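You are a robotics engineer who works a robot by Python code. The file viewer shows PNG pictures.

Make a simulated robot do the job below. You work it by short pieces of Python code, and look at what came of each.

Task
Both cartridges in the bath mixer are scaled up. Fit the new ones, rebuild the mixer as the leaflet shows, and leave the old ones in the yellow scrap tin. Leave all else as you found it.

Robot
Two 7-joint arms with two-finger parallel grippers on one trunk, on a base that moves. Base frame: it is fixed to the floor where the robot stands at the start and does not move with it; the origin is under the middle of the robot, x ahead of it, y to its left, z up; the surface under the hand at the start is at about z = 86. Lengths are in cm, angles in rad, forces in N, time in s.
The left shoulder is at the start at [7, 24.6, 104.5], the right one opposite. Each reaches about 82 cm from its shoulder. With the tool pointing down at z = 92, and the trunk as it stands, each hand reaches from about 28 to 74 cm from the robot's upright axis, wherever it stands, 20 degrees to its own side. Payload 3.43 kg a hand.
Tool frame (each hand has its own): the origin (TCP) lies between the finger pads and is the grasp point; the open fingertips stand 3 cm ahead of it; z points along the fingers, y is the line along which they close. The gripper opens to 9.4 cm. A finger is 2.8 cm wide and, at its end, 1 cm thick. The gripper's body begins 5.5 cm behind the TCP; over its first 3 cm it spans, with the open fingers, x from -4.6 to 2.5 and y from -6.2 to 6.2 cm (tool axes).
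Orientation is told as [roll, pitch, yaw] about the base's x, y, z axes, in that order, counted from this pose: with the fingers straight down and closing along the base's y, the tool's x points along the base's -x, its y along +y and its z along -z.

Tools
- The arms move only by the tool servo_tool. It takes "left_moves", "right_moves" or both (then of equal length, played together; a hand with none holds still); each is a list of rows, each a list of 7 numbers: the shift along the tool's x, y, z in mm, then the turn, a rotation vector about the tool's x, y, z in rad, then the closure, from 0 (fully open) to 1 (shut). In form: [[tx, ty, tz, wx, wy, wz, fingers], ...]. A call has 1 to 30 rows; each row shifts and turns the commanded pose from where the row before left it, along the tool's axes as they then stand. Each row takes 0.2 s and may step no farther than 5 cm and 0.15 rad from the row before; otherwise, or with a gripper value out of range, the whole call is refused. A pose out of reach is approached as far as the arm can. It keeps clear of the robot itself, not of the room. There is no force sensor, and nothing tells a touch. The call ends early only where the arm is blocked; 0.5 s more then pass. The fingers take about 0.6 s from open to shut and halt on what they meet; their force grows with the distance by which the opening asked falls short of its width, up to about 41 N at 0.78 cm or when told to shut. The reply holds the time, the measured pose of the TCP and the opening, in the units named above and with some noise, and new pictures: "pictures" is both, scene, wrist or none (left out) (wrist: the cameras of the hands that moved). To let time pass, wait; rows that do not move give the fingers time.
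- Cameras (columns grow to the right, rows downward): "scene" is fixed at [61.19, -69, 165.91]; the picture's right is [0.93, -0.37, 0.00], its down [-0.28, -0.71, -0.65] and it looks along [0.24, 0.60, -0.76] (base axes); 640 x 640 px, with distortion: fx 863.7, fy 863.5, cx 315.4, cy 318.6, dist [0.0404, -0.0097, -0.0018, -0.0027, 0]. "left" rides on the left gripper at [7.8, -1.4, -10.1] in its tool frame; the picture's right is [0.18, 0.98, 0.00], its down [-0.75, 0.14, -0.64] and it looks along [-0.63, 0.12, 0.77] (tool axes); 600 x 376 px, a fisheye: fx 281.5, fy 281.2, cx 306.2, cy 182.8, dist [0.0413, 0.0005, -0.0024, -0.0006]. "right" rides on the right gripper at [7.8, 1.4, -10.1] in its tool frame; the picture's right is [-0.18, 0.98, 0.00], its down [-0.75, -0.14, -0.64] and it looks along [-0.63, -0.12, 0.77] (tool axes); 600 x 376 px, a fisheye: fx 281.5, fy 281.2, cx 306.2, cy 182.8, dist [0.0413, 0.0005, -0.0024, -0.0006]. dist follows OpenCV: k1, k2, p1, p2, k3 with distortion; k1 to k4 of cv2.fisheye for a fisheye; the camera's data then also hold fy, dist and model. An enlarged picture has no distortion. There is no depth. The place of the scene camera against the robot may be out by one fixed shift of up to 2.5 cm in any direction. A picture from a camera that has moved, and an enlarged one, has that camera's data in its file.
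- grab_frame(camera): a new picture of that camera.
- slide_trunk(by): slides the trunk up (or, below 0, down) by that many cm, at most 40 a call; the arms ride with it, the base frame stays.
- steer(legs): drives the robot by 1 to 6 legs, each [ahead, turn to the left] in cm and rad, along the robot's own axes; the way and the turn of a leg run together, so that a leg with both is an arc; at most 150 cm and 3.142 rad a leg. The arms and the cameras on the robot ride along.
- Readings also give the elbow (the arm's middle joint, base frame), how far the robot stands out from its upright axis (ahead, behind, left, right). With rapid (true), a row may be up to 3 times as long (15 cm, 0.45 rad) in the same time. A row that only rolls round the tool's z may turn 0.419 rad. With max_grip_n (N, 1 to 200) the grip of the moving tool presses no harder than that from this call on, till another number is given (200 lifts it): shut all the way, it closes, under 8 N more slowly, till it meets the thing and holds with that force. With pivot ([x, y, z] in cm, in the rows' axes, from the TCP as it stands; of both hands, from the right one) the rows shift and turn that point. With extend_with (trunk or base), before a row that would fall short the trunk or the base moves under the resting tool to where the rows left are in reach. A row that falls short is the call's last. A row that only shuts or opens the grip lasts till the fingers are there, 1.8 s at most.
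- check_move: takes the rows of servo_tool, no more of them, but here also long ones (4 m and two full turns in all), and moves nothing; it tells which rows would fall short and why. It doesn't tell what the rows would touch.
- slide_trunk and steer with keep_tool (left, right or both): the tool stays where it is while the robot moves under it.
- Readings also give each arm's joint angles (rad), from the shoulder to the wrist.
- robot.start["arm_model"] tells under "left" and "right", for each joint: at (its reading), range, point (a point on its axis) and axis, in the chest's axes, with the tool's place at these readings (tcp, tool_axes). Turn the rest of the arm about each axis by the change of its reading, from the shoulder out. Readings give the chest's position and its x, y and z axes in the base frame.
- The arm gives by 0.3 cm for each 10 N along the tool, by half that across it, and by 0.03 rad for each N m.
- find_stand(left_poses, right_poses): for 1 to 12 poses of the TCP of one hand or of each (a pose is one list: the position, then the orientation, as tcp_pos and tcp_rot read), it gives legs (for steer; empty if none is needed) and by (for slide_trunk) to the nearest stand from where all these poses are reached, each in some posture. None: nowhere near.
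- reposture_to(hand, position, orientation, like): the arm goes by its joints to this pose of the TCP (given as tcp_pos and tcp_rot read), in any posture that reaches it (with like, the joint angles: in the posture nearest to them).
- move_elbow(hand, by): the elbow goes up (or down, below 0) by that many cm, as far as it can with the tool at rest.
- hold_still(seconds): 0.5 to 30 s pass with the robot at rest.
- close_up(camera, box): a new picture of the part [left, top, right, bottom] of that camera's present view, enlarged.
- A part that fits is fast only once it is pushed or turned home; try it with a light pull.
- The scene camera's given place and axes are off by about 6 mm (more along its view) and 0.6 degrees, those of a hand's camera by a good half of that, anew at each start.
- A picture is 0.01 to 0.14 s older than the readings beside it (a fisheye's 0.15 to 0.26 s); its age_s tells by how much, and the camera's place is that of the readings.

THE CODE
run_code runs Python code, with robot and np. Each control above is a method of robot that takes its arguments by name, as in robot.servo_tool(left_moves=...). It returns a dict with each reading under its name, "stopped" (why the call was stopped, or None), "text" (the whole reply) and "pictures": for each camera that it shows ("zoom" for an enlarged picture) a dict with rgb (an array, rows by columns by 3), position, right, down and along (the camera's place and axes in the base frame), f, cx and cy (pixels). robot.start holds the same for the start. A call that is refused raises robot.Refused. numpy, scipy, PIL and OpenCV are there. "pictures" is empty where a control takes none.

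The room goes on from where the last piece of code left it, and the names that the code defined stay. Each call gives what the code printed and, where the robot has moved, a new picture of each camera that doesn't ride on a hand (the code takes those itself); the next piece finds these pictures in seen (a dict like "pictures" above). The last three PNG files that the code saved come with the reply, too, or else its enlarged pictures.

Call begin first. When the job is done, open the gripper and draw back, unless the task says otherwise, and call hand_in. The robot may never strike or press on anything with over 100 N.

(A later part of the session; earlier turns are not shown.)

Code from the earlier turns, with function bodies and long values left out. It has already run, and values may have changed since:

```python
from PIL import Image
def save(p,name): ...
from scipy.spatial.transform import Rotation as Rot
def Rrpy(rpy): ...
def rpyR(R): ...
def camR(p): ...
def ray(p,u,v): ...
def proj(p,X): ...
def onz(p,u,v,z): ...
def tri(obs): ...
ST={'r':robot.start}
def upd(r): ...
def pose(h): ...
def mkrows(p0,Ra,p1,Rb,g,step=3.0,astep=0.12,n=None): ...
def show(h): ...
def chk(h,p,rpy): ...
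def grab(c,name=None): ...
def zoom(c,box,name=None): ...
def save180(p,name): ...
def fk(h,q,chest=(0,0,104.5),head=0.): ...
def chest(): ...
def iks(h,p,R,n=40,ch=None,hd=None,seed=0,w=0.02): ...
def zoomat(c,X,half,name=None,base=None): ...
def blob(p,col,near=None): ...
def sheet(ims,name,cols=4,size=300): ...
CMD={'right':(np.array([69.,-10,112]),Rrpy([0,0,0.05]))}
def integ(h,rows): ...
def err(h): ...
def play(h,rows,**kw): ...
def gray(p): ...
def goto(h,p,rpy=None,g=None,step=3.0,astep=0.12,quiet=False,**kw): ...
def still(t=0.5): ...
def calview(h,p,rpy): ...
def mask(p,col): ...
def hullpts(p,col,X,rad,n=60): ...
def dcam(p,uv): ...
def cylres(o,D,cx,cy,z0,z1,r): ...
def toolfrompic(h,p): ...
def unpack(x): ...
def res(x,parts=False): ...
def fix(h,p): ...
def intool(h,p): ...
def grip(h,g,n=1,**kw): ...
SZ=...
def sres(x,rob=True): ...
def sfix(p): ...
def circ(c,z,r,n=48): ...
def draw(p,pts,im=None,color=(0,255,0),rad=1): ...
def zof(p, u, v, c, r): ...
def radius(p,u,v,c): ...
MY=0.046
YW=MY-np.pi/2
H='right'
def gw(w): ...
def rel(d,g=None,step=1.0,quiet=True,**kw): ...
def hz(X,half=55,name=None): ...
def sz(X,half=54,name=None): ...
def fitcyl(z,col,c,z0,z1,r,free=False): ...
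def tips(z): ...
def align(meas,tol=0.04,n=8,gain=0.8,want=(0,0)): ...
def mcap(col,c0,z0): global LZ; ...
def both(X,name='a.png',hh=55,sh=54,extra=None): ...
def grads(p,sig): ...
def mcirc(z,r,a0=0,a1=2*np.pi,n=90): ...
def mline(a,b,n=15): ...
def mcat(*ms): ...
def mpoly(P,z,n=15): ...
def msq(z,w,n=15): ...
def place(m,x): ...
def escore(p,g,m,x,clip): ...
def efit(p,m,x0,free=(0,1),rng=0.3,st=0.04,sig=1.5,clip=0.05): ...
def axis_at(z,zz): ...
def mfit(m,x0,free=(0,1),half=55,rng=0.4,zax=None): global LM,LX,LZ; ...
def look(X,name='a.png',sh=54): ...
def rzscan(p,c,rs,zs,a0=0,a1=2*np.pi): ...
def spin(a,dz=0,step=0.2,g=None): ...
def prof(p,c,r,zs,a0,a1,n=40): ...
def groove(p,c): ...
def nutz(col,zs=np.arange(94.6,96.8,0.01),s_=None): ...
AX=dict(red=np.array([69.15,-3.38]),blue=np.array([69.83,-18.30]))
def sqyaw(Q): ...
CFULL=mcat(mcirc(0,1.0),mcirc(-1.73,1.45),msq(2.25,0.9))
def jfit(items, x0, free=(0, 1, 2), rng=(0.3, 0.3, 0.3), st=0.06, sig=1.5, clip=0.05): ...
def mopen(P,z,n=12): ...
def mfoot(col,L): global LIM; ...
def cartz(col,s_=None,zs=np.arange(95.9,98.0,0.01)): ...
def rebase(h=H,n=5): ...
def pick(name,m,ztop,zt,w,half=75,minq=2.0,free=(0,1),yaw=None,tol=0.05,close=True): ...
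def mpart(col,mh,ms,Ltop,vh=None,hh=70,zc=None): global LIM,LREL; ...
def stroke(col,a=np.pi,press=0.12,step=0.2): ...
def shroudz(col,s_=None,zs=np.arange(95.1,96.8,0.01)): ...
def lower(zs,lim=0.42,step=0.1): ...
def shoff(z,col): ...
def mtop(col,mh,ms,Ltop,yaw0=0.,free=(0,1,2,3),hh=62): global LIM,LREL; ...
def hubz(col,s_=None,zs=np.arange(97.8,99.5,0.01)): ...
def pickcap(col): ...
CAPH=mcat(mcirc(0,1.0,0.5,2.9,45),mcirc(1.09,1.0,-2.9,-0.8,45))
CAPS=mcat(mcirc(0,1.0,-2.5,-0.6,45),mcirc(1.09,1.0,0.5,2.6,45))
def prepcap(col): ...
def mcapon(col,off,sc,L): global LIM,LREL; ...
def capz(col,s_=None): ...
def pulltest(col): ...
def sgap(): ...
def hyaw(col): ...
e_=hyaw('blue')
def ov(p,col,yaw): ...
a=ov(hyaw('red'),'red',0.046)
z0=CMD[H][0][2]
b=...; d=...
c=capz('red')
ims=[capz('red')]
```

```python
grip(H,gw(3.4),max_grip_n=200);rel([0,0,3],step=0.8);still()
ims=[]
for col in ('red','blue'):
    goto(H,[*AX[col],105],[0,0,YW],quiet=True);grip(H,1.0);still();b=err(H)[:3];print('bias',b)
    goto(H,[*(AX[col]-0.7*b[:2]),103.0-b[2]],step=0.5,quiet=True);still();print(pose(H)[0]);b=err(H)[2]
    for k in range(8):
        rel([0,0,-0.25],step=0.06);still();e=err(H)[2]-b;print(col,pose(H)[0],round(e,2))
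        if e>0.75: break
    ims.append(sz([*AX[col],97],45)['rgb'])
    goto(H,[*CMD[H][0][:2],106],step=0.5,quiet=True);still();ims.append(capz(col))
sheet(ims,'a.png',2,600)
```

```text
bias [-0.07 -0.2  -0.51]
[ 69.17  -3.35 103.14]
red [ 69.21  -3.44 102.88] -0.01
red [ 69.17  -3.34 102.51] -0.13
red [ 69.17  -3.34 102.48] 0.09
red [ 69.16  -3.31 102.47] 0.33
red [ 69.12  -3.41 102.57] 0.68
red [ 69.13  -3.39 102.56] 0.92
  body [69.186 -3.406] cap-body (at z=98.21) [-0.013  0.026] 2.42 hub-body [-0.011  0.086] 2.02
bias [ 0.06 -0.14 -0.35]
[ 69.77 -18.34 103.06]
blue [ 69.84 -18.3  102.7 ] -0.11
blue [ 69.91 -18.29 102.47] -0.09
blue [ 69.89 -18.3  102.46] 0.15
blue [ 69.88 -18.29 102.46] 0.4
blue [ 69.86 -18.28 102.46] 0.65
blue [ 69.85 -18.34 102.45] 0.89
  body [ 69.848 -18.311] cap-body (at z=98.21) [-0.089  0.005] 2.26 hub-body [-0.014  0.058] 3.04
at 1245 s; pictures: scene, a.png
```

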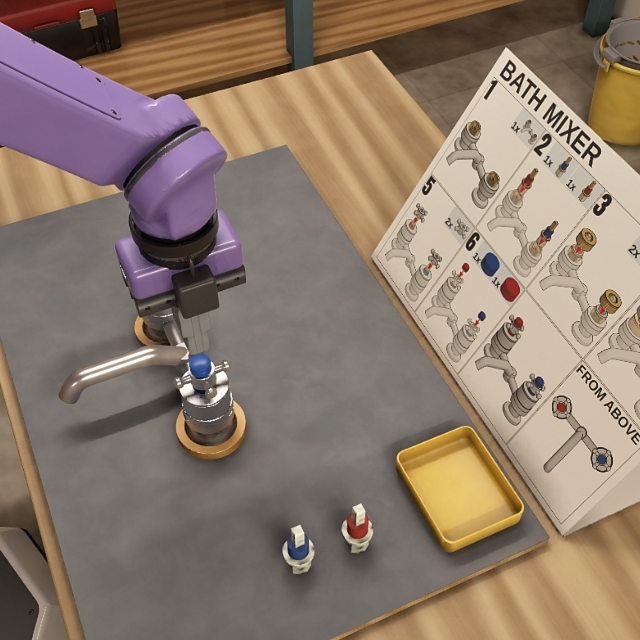

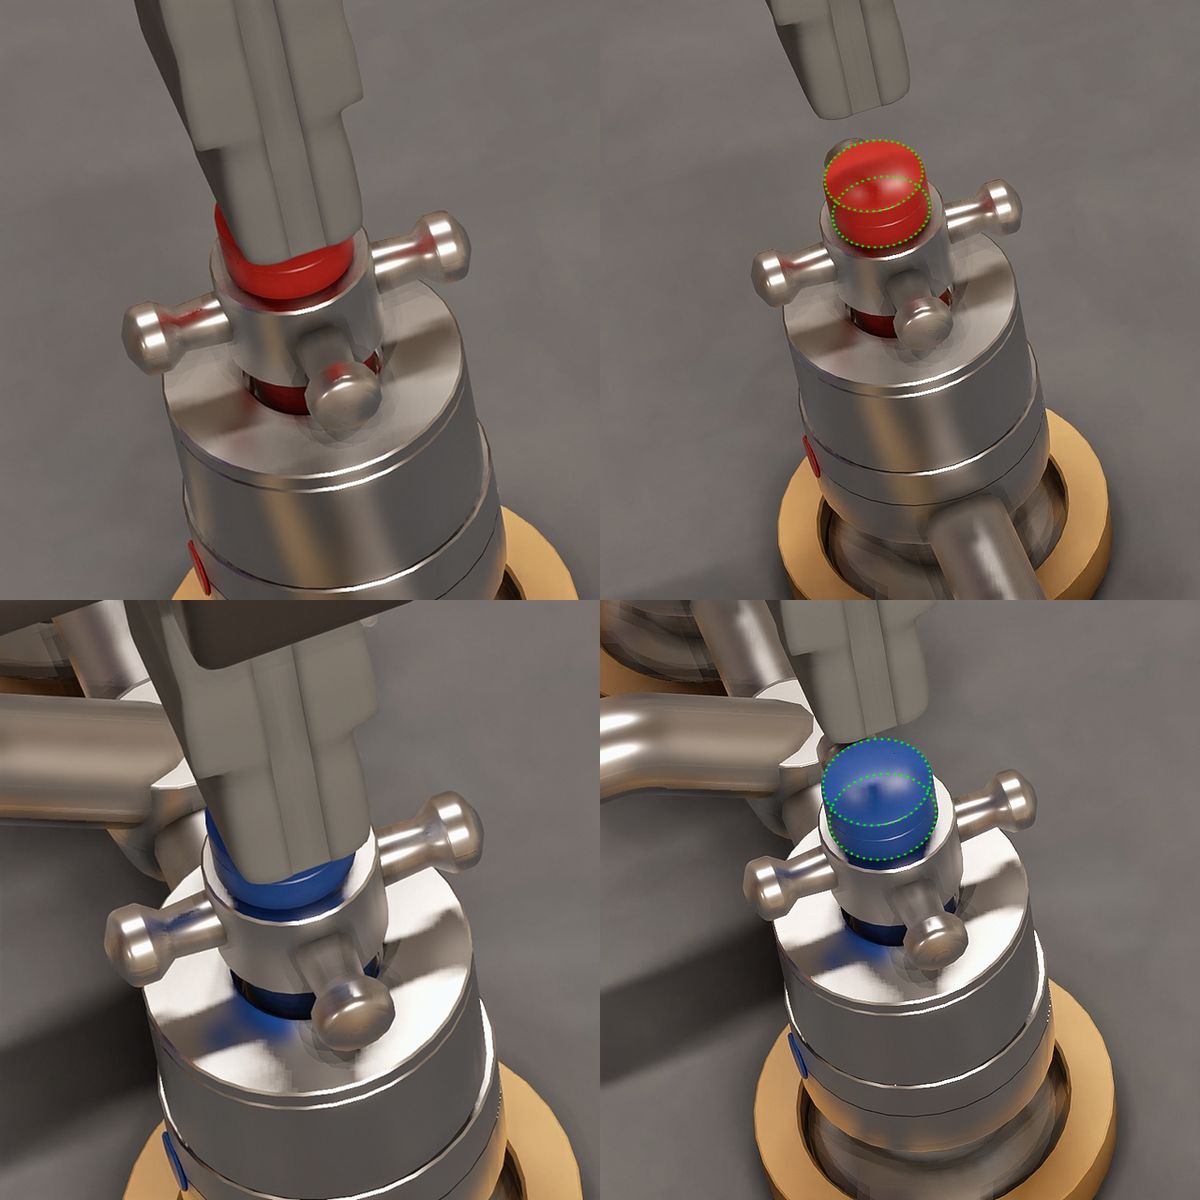

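```python
e=np.mean([err(H)[:3],[0,-0.17,-0.43]],0);CMD[H]=(CMD[H][0]+e,CMD[H][1]);print(e)
goto(H,[*AX['blue'],104],quiet=True,g=gw(3.4));grip(H,gw(3.4));goto(H,[*AX['blue'],101.5],step=0.6,quiet=True);still()
for i in range(8):
    z=hz([*AX['blue'],98.6],55);x,q=fitcyl(z,'blue',AX['blue'],98.21,99.3,1.0,True);e=x[:2]-axis_at(z,98.8);h=z['tp'][2]-3-98.21-x[2];print(e,round(h,2),q)
    if np.abs(e).max()<0.06 and 0.14<h<0.35: break
    if q<0.7: break
    rel([*(0.5*e),0.6*(0.24-h)]);still()
hcap=h;print(pose(H)[0]);save(z,'a.png')
```

```text
[-0.034 -0.129 -0.455]
[-0.036  0.148] 0.38 0.9733333333333334
[-0.088  0.068] 0.23 0.98
[-0.003  0.025] 0.22 0.98
[ 69.77 -18.11 101.46]
at 1251 s; pictures: scene, a.png
```

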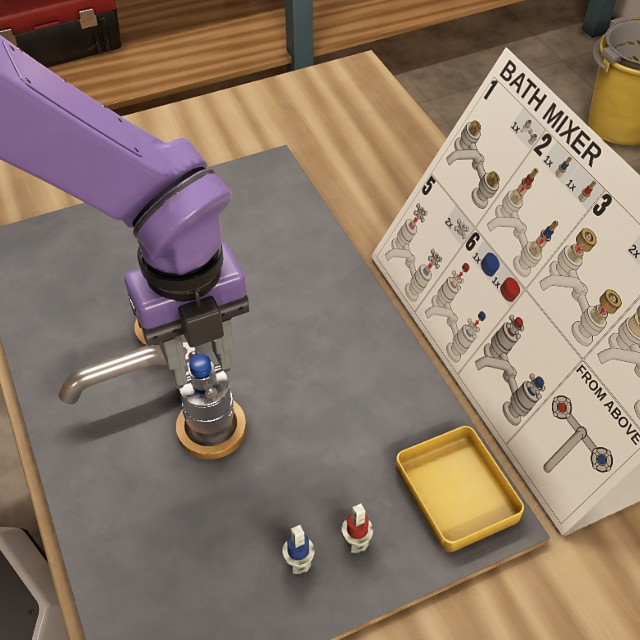

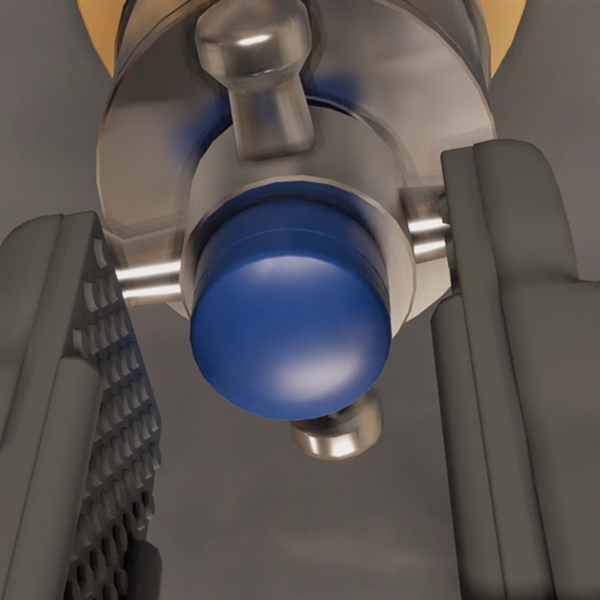

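```python
print(grip(H,1.0,max_grip_n=30));still();capz('blue')
for k in range(6):
    rel([0,0,0.1],step=0.05);still();print(round(CMD[H][0][2],2),pose(H)[0],end='');im=capz('blue')
    s_=sz([*AX['blue'],95.5],58);xb,_=groove(s_,AX['blue']);x1,q=efit(s_,CAPS,[*xb,98.21,0],rng=0.5)
    if x1[1]-xb[1]>0.15: break
Image.fromarray(im).save('a.png')
```

```text
1.99
  body [ 69.848 -18.311] cap-body (at z=98.21) [-0.067  0.001] 1.72 hub-body [-0.016  0.064] 2.16
101.52 [ 69.73 -18.25 101.6 ]  body [ 69.848 -18.311] cap-body (at z=98.21) [ 0.022 -0.047] 1.68 hub-body [-0.001  0.063] 2.08
101.62 [ 69.79 -18.22 101.63]  body [ 69.848 -18.311] cap-body (at z=98.21) [-0.062 -0.014] 1.72 hub-body [-0.012  0.064] 2.13
101.72 [ 69.92 -18.08 101.75]  body [ 69.848 -18.311] cap-body (at z=98.21) [0.015 0.162] 1.72 hub-body [-0.019  0.064] 2.05
at 1257 s; pictures: scene, a.png
```

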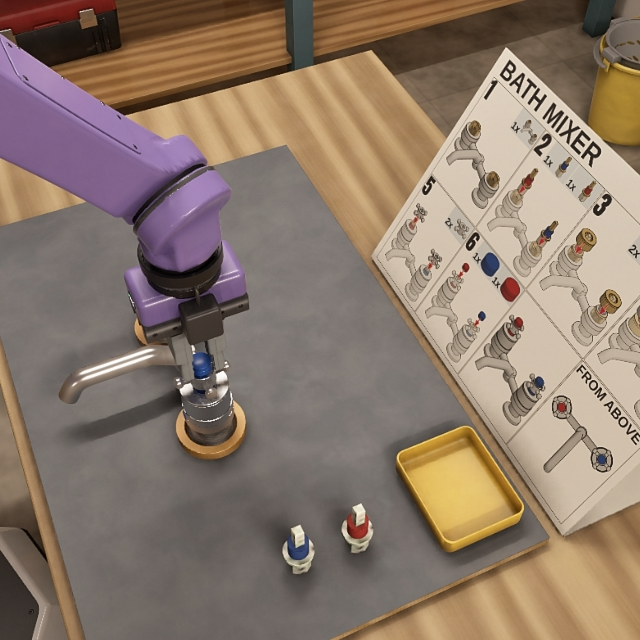

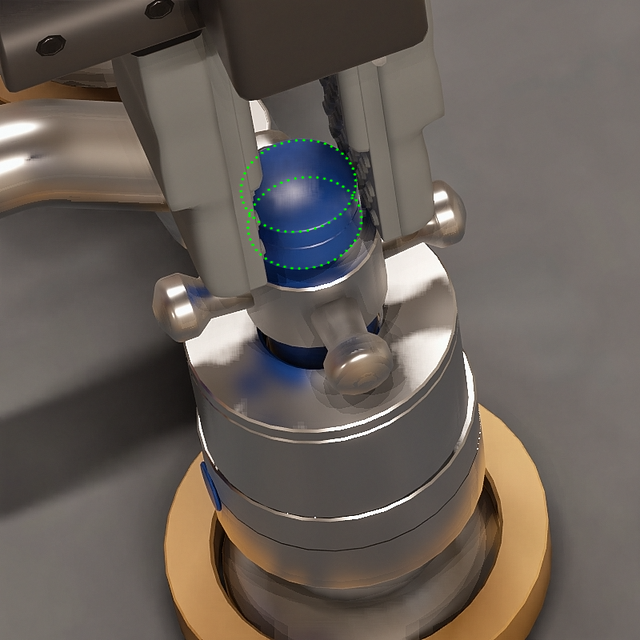

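```python
def capoff(col):
    s_=sz([*AX[col],95.5],58);xb,_=groove(s_,AX[col]);x1,q=efit(s_,mcat(mcirc(0,1.0,-2.5,-0.6,45),mcirc(1.09,1.0,-0.2,3.3,75)),[*xb,98.21,0],rng=0.35);return x1[:2]-xb
for tr in range(6):
    rel([0,0,-0.42],step=0.06);still();o=capoff('blue')-[0.01,0.02];print(tr,CMD[H][0],pose(H)[0],o)
    if np.abs(o).max()<0.04: break
    rel([*(-0.6*o),0.42],step=0.1);still()
rel([0,0,-0.7],step=0.07);still();print(err(H),capoff('blue'))
rel([0,0,0.55],step=0.1);grip(H,gw(3.4),max_grip_n=200);still();print(pose(H)[0])
rel([0,0,3.5],step=0.8);still();im=capz('blue');Image.fromarray(im).save('a.png')
```

```text
0 [ 69.768 -18.192 101.301] [ 69.78 -18.18 101.69] [-0.038 -0.022]
[ 0.002  0.032  1.049 -0.003 -0.007  0.002] [-0.034  0.006]
[ 69.72 -18.18 101.08]
  body [ 69.847 -18.309] cap-body (at z=98.21) [-0.049  0.016] 2.21 hub-body [-0.009  0.06 ] 2.76
at 1266 s; pictures: scene, a.png
```

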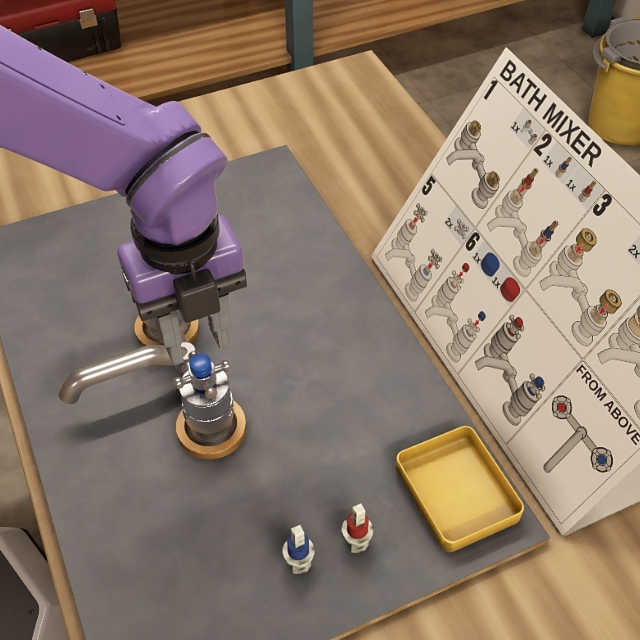

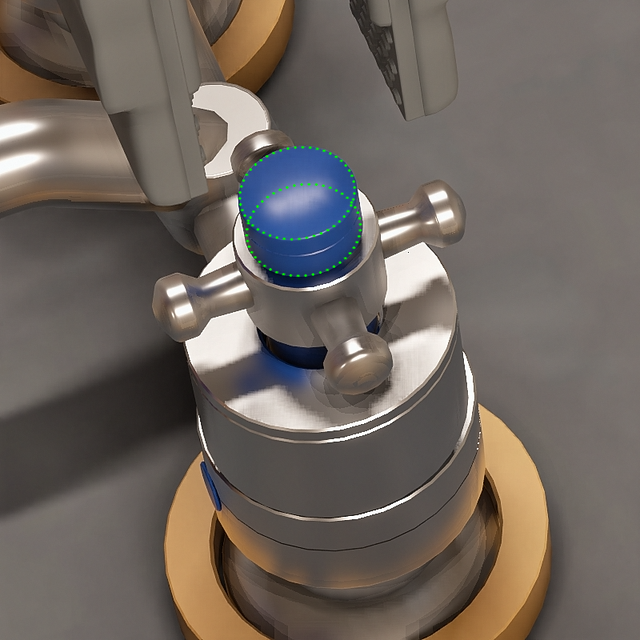

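```python
goto(H,[*CMD[H][0][:2],101.6],step=0.6,quiet=True);still()
align(mfit(CAPH,[*AX['blue'],98.21,0]),tol=0.06,gain=0.5);print(pose(H)[0])
print('w',grip(H,1.0,max_grip_n=1));still(1.0);print(ST['r']['right_gripper_width']);ims=[capz('blue')]
for k in range(4):
    rel([0,0,0.1],step=0.04);still();print(round(CMD[H][0][2],2),pose(H)[0],ST['r']['right_gripper_width'],end='');ims.append(capz('blue'))
sheet([i[60:420,120:480] for i in ims],'a.png',3,500)
```

```text
fit [ 69.828 -18.253  98.21    0.   ] 2.01 tcp [ 69.851 -18.123 101.704]  off [-0.036 -0.136]
  fit [ 69.832 -18.238  98.21    0.   ] 2.05 tcp [ 69.852 -18.123 101.705]  off [-0.033 -0.121]
  fit [ 69.869 -18.268  98.21    0.   ] 2.12 tcp [ 69.81  -18.391 101.591]  off [0.045 0.121]
  fit [ 69.817 -18.155  98.21    0.   ] 2.06 tcp [ 69.818 -18.145 101.646]  off [-0.012 -0.015]
[ 69.84 -18.39 101.66]
w 2.07
2.08
  body [ 69.848 -18.309] cap-body (at z=98.21) [-0.031  0.008] 1.69 hub-body [-0.026  0.068] 2.34
101.7 [ 69.86 -18.39 101.71] 2.06  body [ 69.85  -18.309] cap-body (at z=98.21) [-0.032  0.011] 1.74 hub-body [-0.018  0.07 ] 2.43
101.8 [ 69.86 -18.26 101.8 ] 2.06  body [ 69.85  -18.309] cap-body (at z=98.21) [-0.029  0.012] 1.77 hub-body [-0.017  0.07 ] 2.49
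101.9 [ 69.83 -18.15 101.9 ] 2.07  body [ 69.851 -18.309] cap-body (at z=98.21) [-0.031  0.011] 1.82 hub-body [-0.019  0.063] 2.47
102.0 [ 69.87 -18.25 102.04] 2.06  body [ 69.851 -18.309] cap-body (at z=98.21) [-0.03   0.011] 1.82 hub-body [-0.016  0.07 ] 2.51
at 1280 s; pictures: scene, a.png
```

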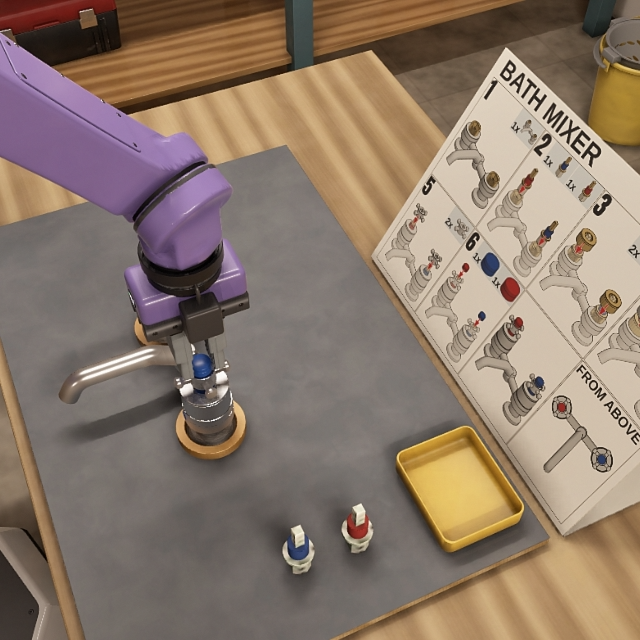

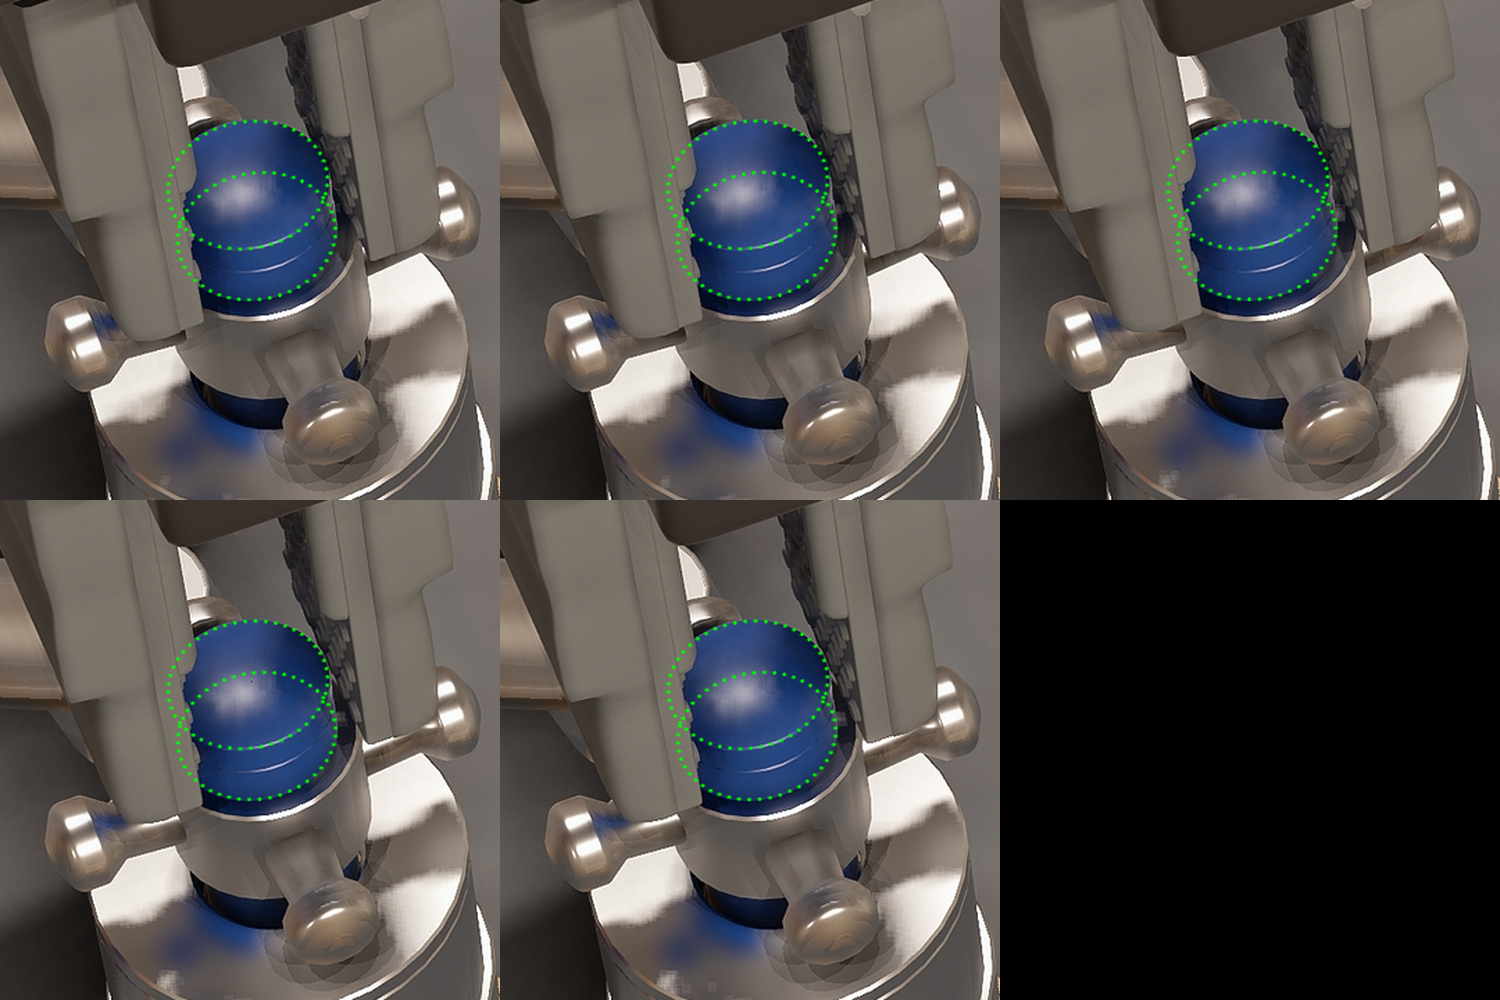

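```python
grip(H,gw(3.4),max_grip_n=200);rel([0,0,3],step=0.8);grip(H,1.0);still()
goto(H,[AX['blue'][0],AX['blue'][1]+0.05,103.0],step=0.5,quiet=True);still();b=err(H)[2]
for k in range(7):
    rel([0,0,-0.25],step=0.06);still();e=err(H)[2]-b
    if e>0.6: break
print(pose(H)[0],e)
goto(H,[*CMD[H][0][:2],106],step=0.5,quiet=True);still();capz('blue')
goto(H,[80,-30,105],quiet=True,g=gw(4.0));goto(H,[89.5,-35,102]);still()
zt_=hz([90.5,-35,88],90);st_=None
goto(H,[79,-30,105],quiet=True);still();st_=sz([90.5,-35,88],85)
sheet([zt_['rgb']],'a.png',1,600);save(st_,'b.png')
```

```text
[ 69.85 -18.18 102.51] 0.9199999999999164
  body [ 69.851 -18.307] cap-body (at z=98.21) [-0.049  0.015] 2.23 hub-body [-0.015  0.064] 3.01
right [89.64, -35.21, 101.72] [-0.003, 0.001, -1.524] w 3.97 q [2.199, 0.621, -0.155, 0.96, 0.141, -1.342, 1.749] elb [58.53, -29.56, 132.36]
   err [ 0.14  -0.21  -0.28   0.001  0.003  0.001]
at 1304 s; pictures: scene, a.png, b.png
```

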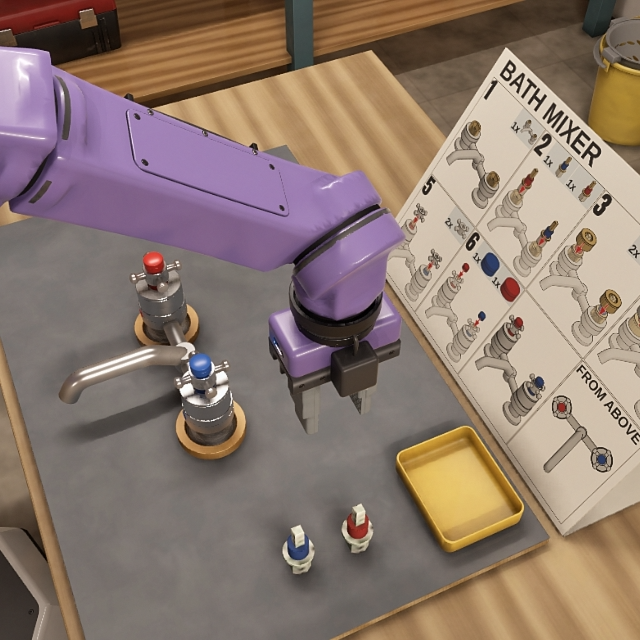

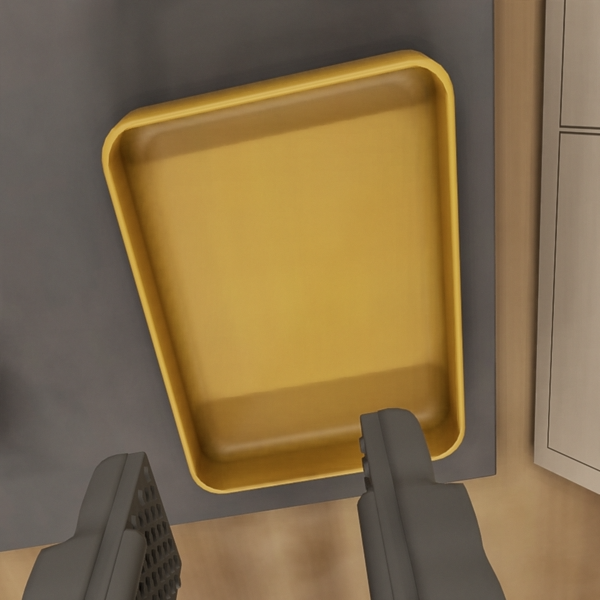

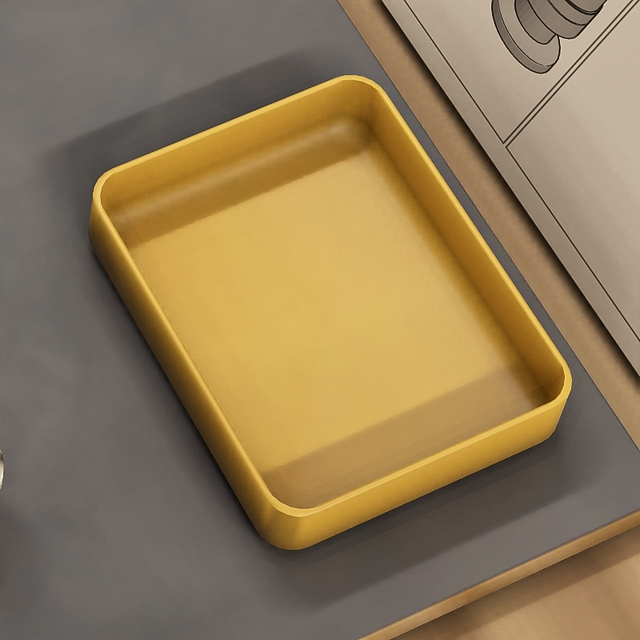

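```python
C=np.array([tri([(zt_,*a),(st_,*b)])[0] for a,b in [((112,133),(100,182)),((442,68),(368,80)),((458,442),(566,392)),((203,486),(283,511))]]);print(C,C.mean(0));TC=C.mean(0)[:2]
def totin(name,dy):
    pick(name,CFULL,91.68,94.8,3.6,half=55,minq=1.2,free=(0,1,2),tol=0.07,close=False)
    z0_=draw(LZ,place(LM,LX)[0],rad=.8);L=LZ['tp'][2]-LX[2]+4.55;print('tcp above foot',L)
    grip(H,gw(1.5));w=grip(H,1.0);print(w);assert 0.6<w<1.0
    rel([0,0,2],step=0.5);rel([0,0,7.5],step=2);x,y=TC[0]-0.2,TC[1]+dy
    goto(H,[x,y,CMD[H][0][2]],quiet=True);goto(H,[x,y,87.4+L+1.0],step=1.2,quiet=True);still();b=err(H)[2];print(pose(H)[0],b)
    goto(H,[x,y,87.4+L+0.2-b],step=0.2,quiet=True);still()
    for k in range(5):
        rel([0,0,-0.18],step=0.06);still();e=err(H)[2]-b;print(pose(H)[0],round(e,2))
        if e>0.25: break
    sheet([z0_,hz([x,y,89],80)['rgb'],sz([x,y,90],70)['rgb']],'a.png',3,560)
totin('old_red',-2.2)
```

```text
[[ 86.41  -29.764  89.497]
 [ 94.644 -29.554  89.521]
 [ 95.109 -39.733  89.227]
 [ 86.667 -40.078  89.49 ]] [ 90.708 -34.782  89.434]
hover fit [ 79.078 -35.877  91.955   0.046] 1.9
  fit [ 79.137 -35.838  91.717   0.046] 1.5 tcp [ 79.226 -35.71   94.759]  off [-0.085 -0.133]
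  fit [ 79.127 -35.873  91.661   0.046] 1.53 tcp [ 79.21  -35.899  94.78 ]  off [-0.079  0.017]
  fit [ 79.048 -35.787  91.736   0.046] 1.54 tcp [ 79.001 -35.831  94.682]  off [0.052 0.037]
tcp above foot 7.495211387030937
0.79
[ 90.52 -36.85  95.93] 0.03478861296913749
[ 90.46 -36.93  95.23] 0.31
at 1322 s; pictures: scene, a.png
```

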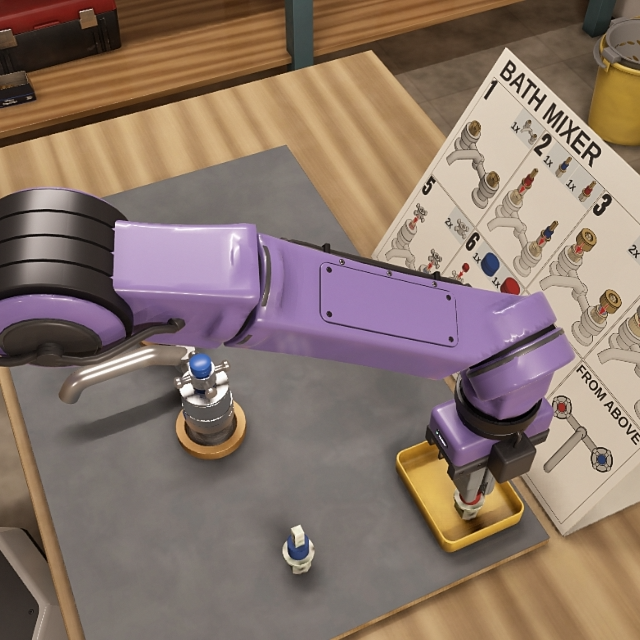

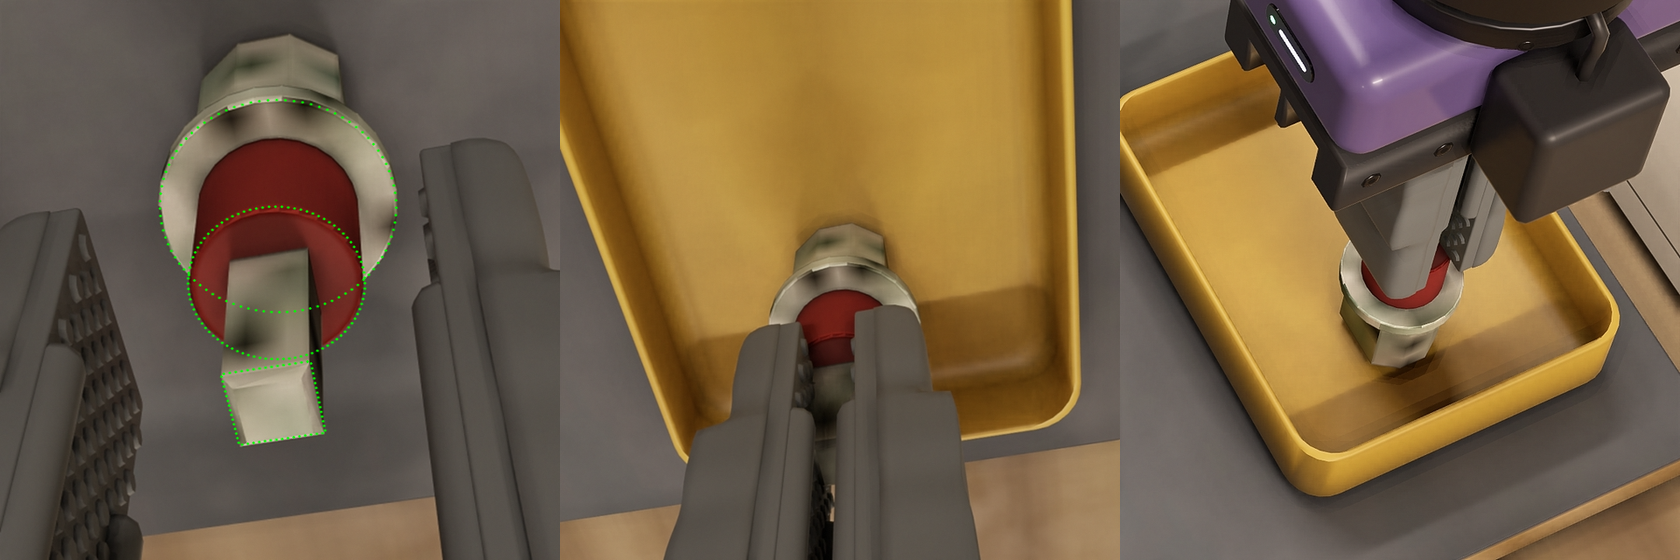

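```python
for k in range(3):
    rel([0,0,-0.15],step=0.05);still();e=err(H)[2];print(pose(H)[0],round(e,2))
    if e>0.45: break
rel([0,0,0.2],step=0.1);grip(H,gw(1.4));grip(H,gw(3.6));still();print(mfit(CFULL,[TC[0]-0.2,TC[1]-2.2,91.9,MY],free=(0,1,2))())
rel([0,0,4],step=1.0);rel([0,0,5],step=2);still()
totin('old_blue',2.2)
```

```text
[ 90.44 -36.89  95.23] 0.5
  fit [ 90.506 -36.79   92.211   0.046] 1.45 tcp [ 90.509 -36.761  94.97 ][-0.006 -0.026]
hover fit [ 73.06  -35.712  91.964   0.046] 1.86
  fit [ 73.188 -35.716  91.763   0.046] 1.5 tcp [ 73.087 -35.503  94.768]  off [ 0.092 -0.216]
  fit [ 73.175 -35.871  91.815   0.046] 1.47 tcp [ 73.072 -35.741  94.884]  off [ 0.101 -0.128]
  fit [ 73.08  -35.946  91.715   0.046] 1.42 tcp [ 73.08  -35.82   94.767]  off [-0.011 -0.122]
  fit [ 73.096 -35.663  91.775   0.046] 1.54 tcp [ 73.061 -35.765  94.69 ]  off [0.034 0.102]
  fit [ 73.22  -35.614  91.81    0.046] 1.47 tcp [ 73.232 -35.56   94.73 ]  off [-0.015 -0.05 ]
tcp above foot 7.470543213303659
0.79
[ 90.67 -32.4   96.  ] 0.12945678669633764
[ 90.51 -32.35  95.25] 0.36
at 1353 s; pictures: scene, a.png
```

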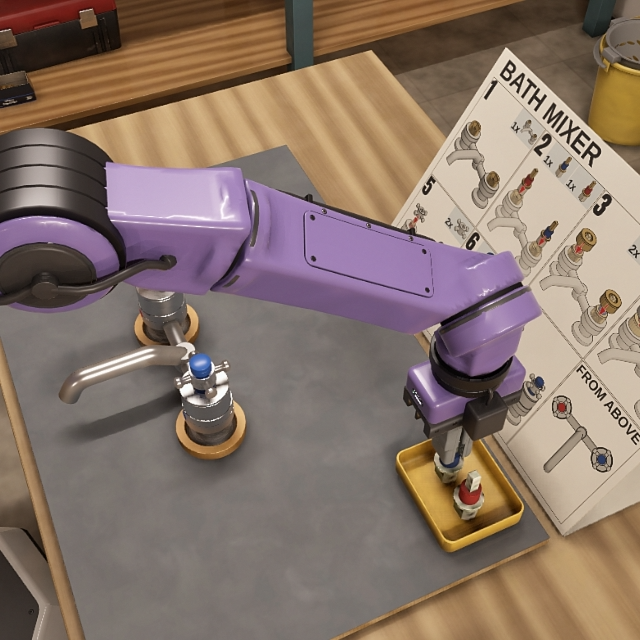

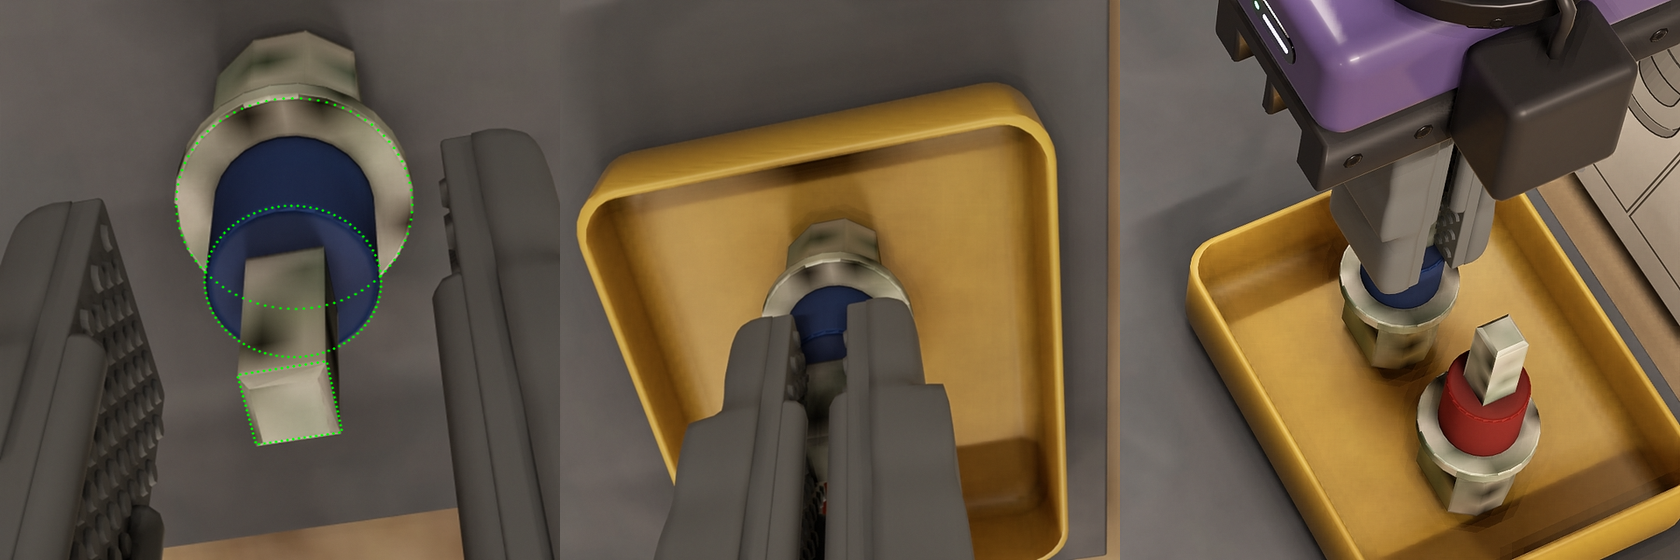

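```python
rel([0,0,0.4],step=0.1);grip(H,gw(1.4));grip(H,gw(3.6));still()
rel([0,0,4],step=1.0);rel([0,0,8],step=2)
goto(H,[80,-25,113],quiet=True,g=0);goto(H,[69.5,-11,113],[0,0,0.046],quiet=True);still()
top_=hz([67,-11,95],125)
goto(H,[62,-8,124],quiet=False);still()
F=dict(red=sfix(zoom('scene',[110,245,220,355])),blue=sfix(zoom('scene',[155,350,265,460])))
for c in AX: capz(c,F[c]);shroudz(c,F[c])
sheet([SZ['red']['rgb'],SZ['blue']['rgb'],top_['rgb'],F['red']['rgb'],F['blue']['rgb'],sz([90.5,-35,89],85)['rgb']],'a.png',3,560)
```

```text
right [61.75, -8.09, 123.92] [-0.002, -0.003, 0.045] w 9.41 q [2.967, 0.836, 0.675, 2.035, -0.138, -1.901, 1.703] elb [45.97, -37.86, 141.31]
   err [-0.25  -0.09  -0.08  -0.002 -0.003 -0.001]
  body [69.184 -3.397] cap-body (at z=98.21) [-0.01   0.024] 2.43 hub-body [-0.002  0.081] 2.07
  body [69.184 -3.397] 0.138 shroud top 95.41 2.09
  body [ 69.852 -18.306] cap-body (at z=98.21) [-0.047  0.013] 2.22 hub-body [-0.014  0.06 ] 3.02
  body [ 69.852 -18.306] 0.139 shroud top 95.4 2.31
at 1366 s; pictures: scene, a.png
```

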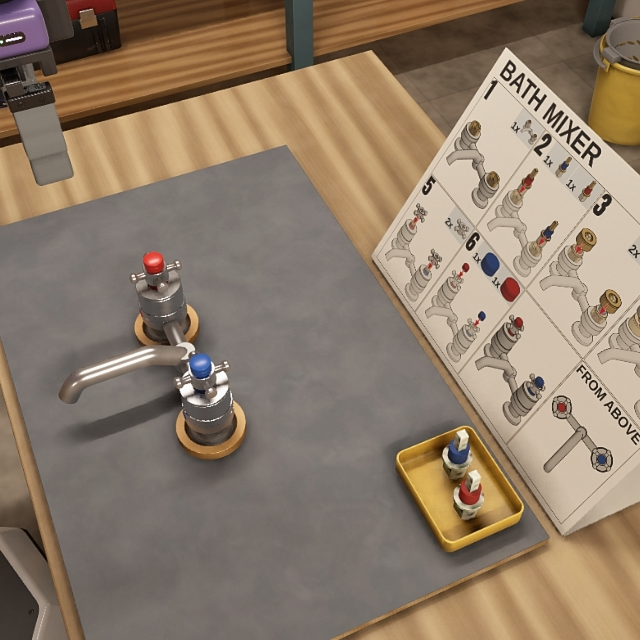

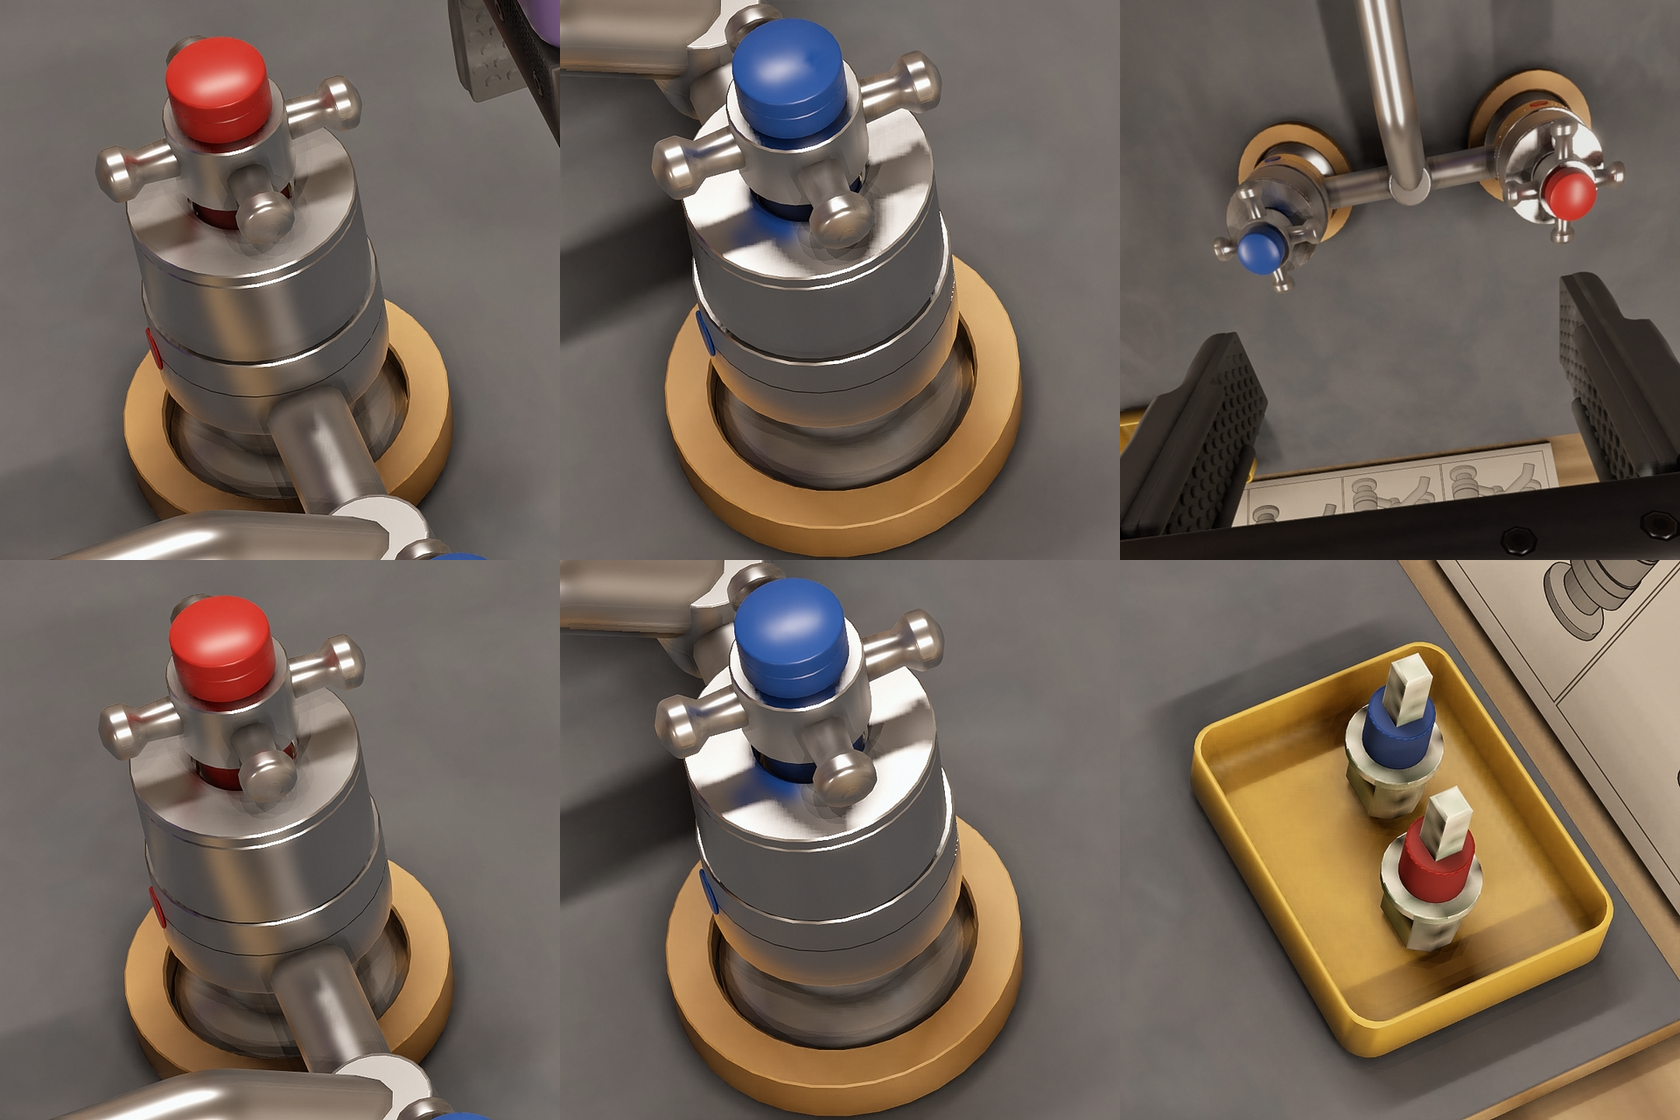

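```python
r=upd(robot.hold_still(seconds=5));print(r['left_gripper_width'],r['right_gripper_width'],r['left_tcp_pos'],r['right_tcp_pos'])
for c in AX: capz(c)
save(zoom('scene',[40,200,560,620]),'a.png')
```

```text
9.4 9.41 [49.06, 32.38, 133.1] [61.76, -8.08, 123.91]
  body [69.187 -3.399] cap-body (at z=98.21) [-0.012  0.024] 2.42 hub-body [-0.004  0.08 ] 2.04
  body [ 69.851 -18.307] cap-body (at z=98.21) [-0.05   0.015] 2.24 hub-body [-0.016  0.057] 3.05
at 1371 s; pictures: scene, a.png
```

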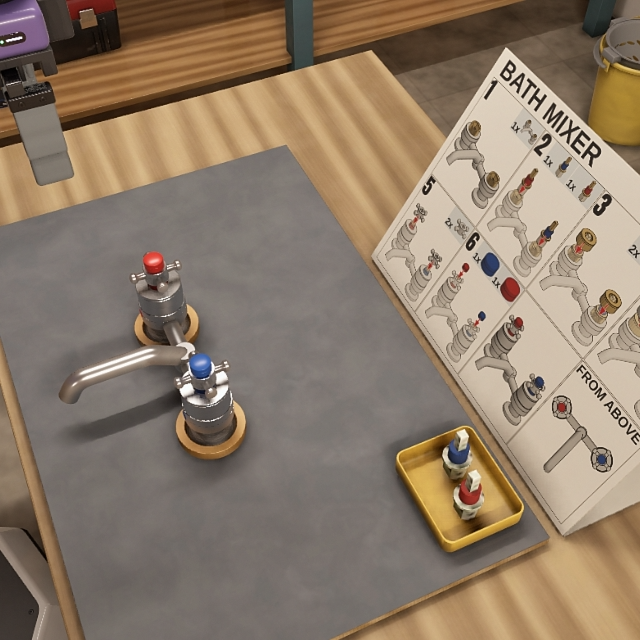

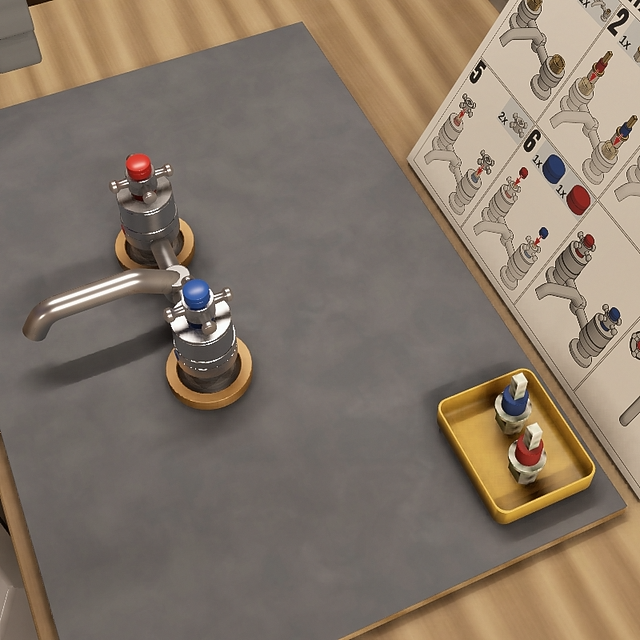

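Request:
hand_in()

```text
Handed in.
```

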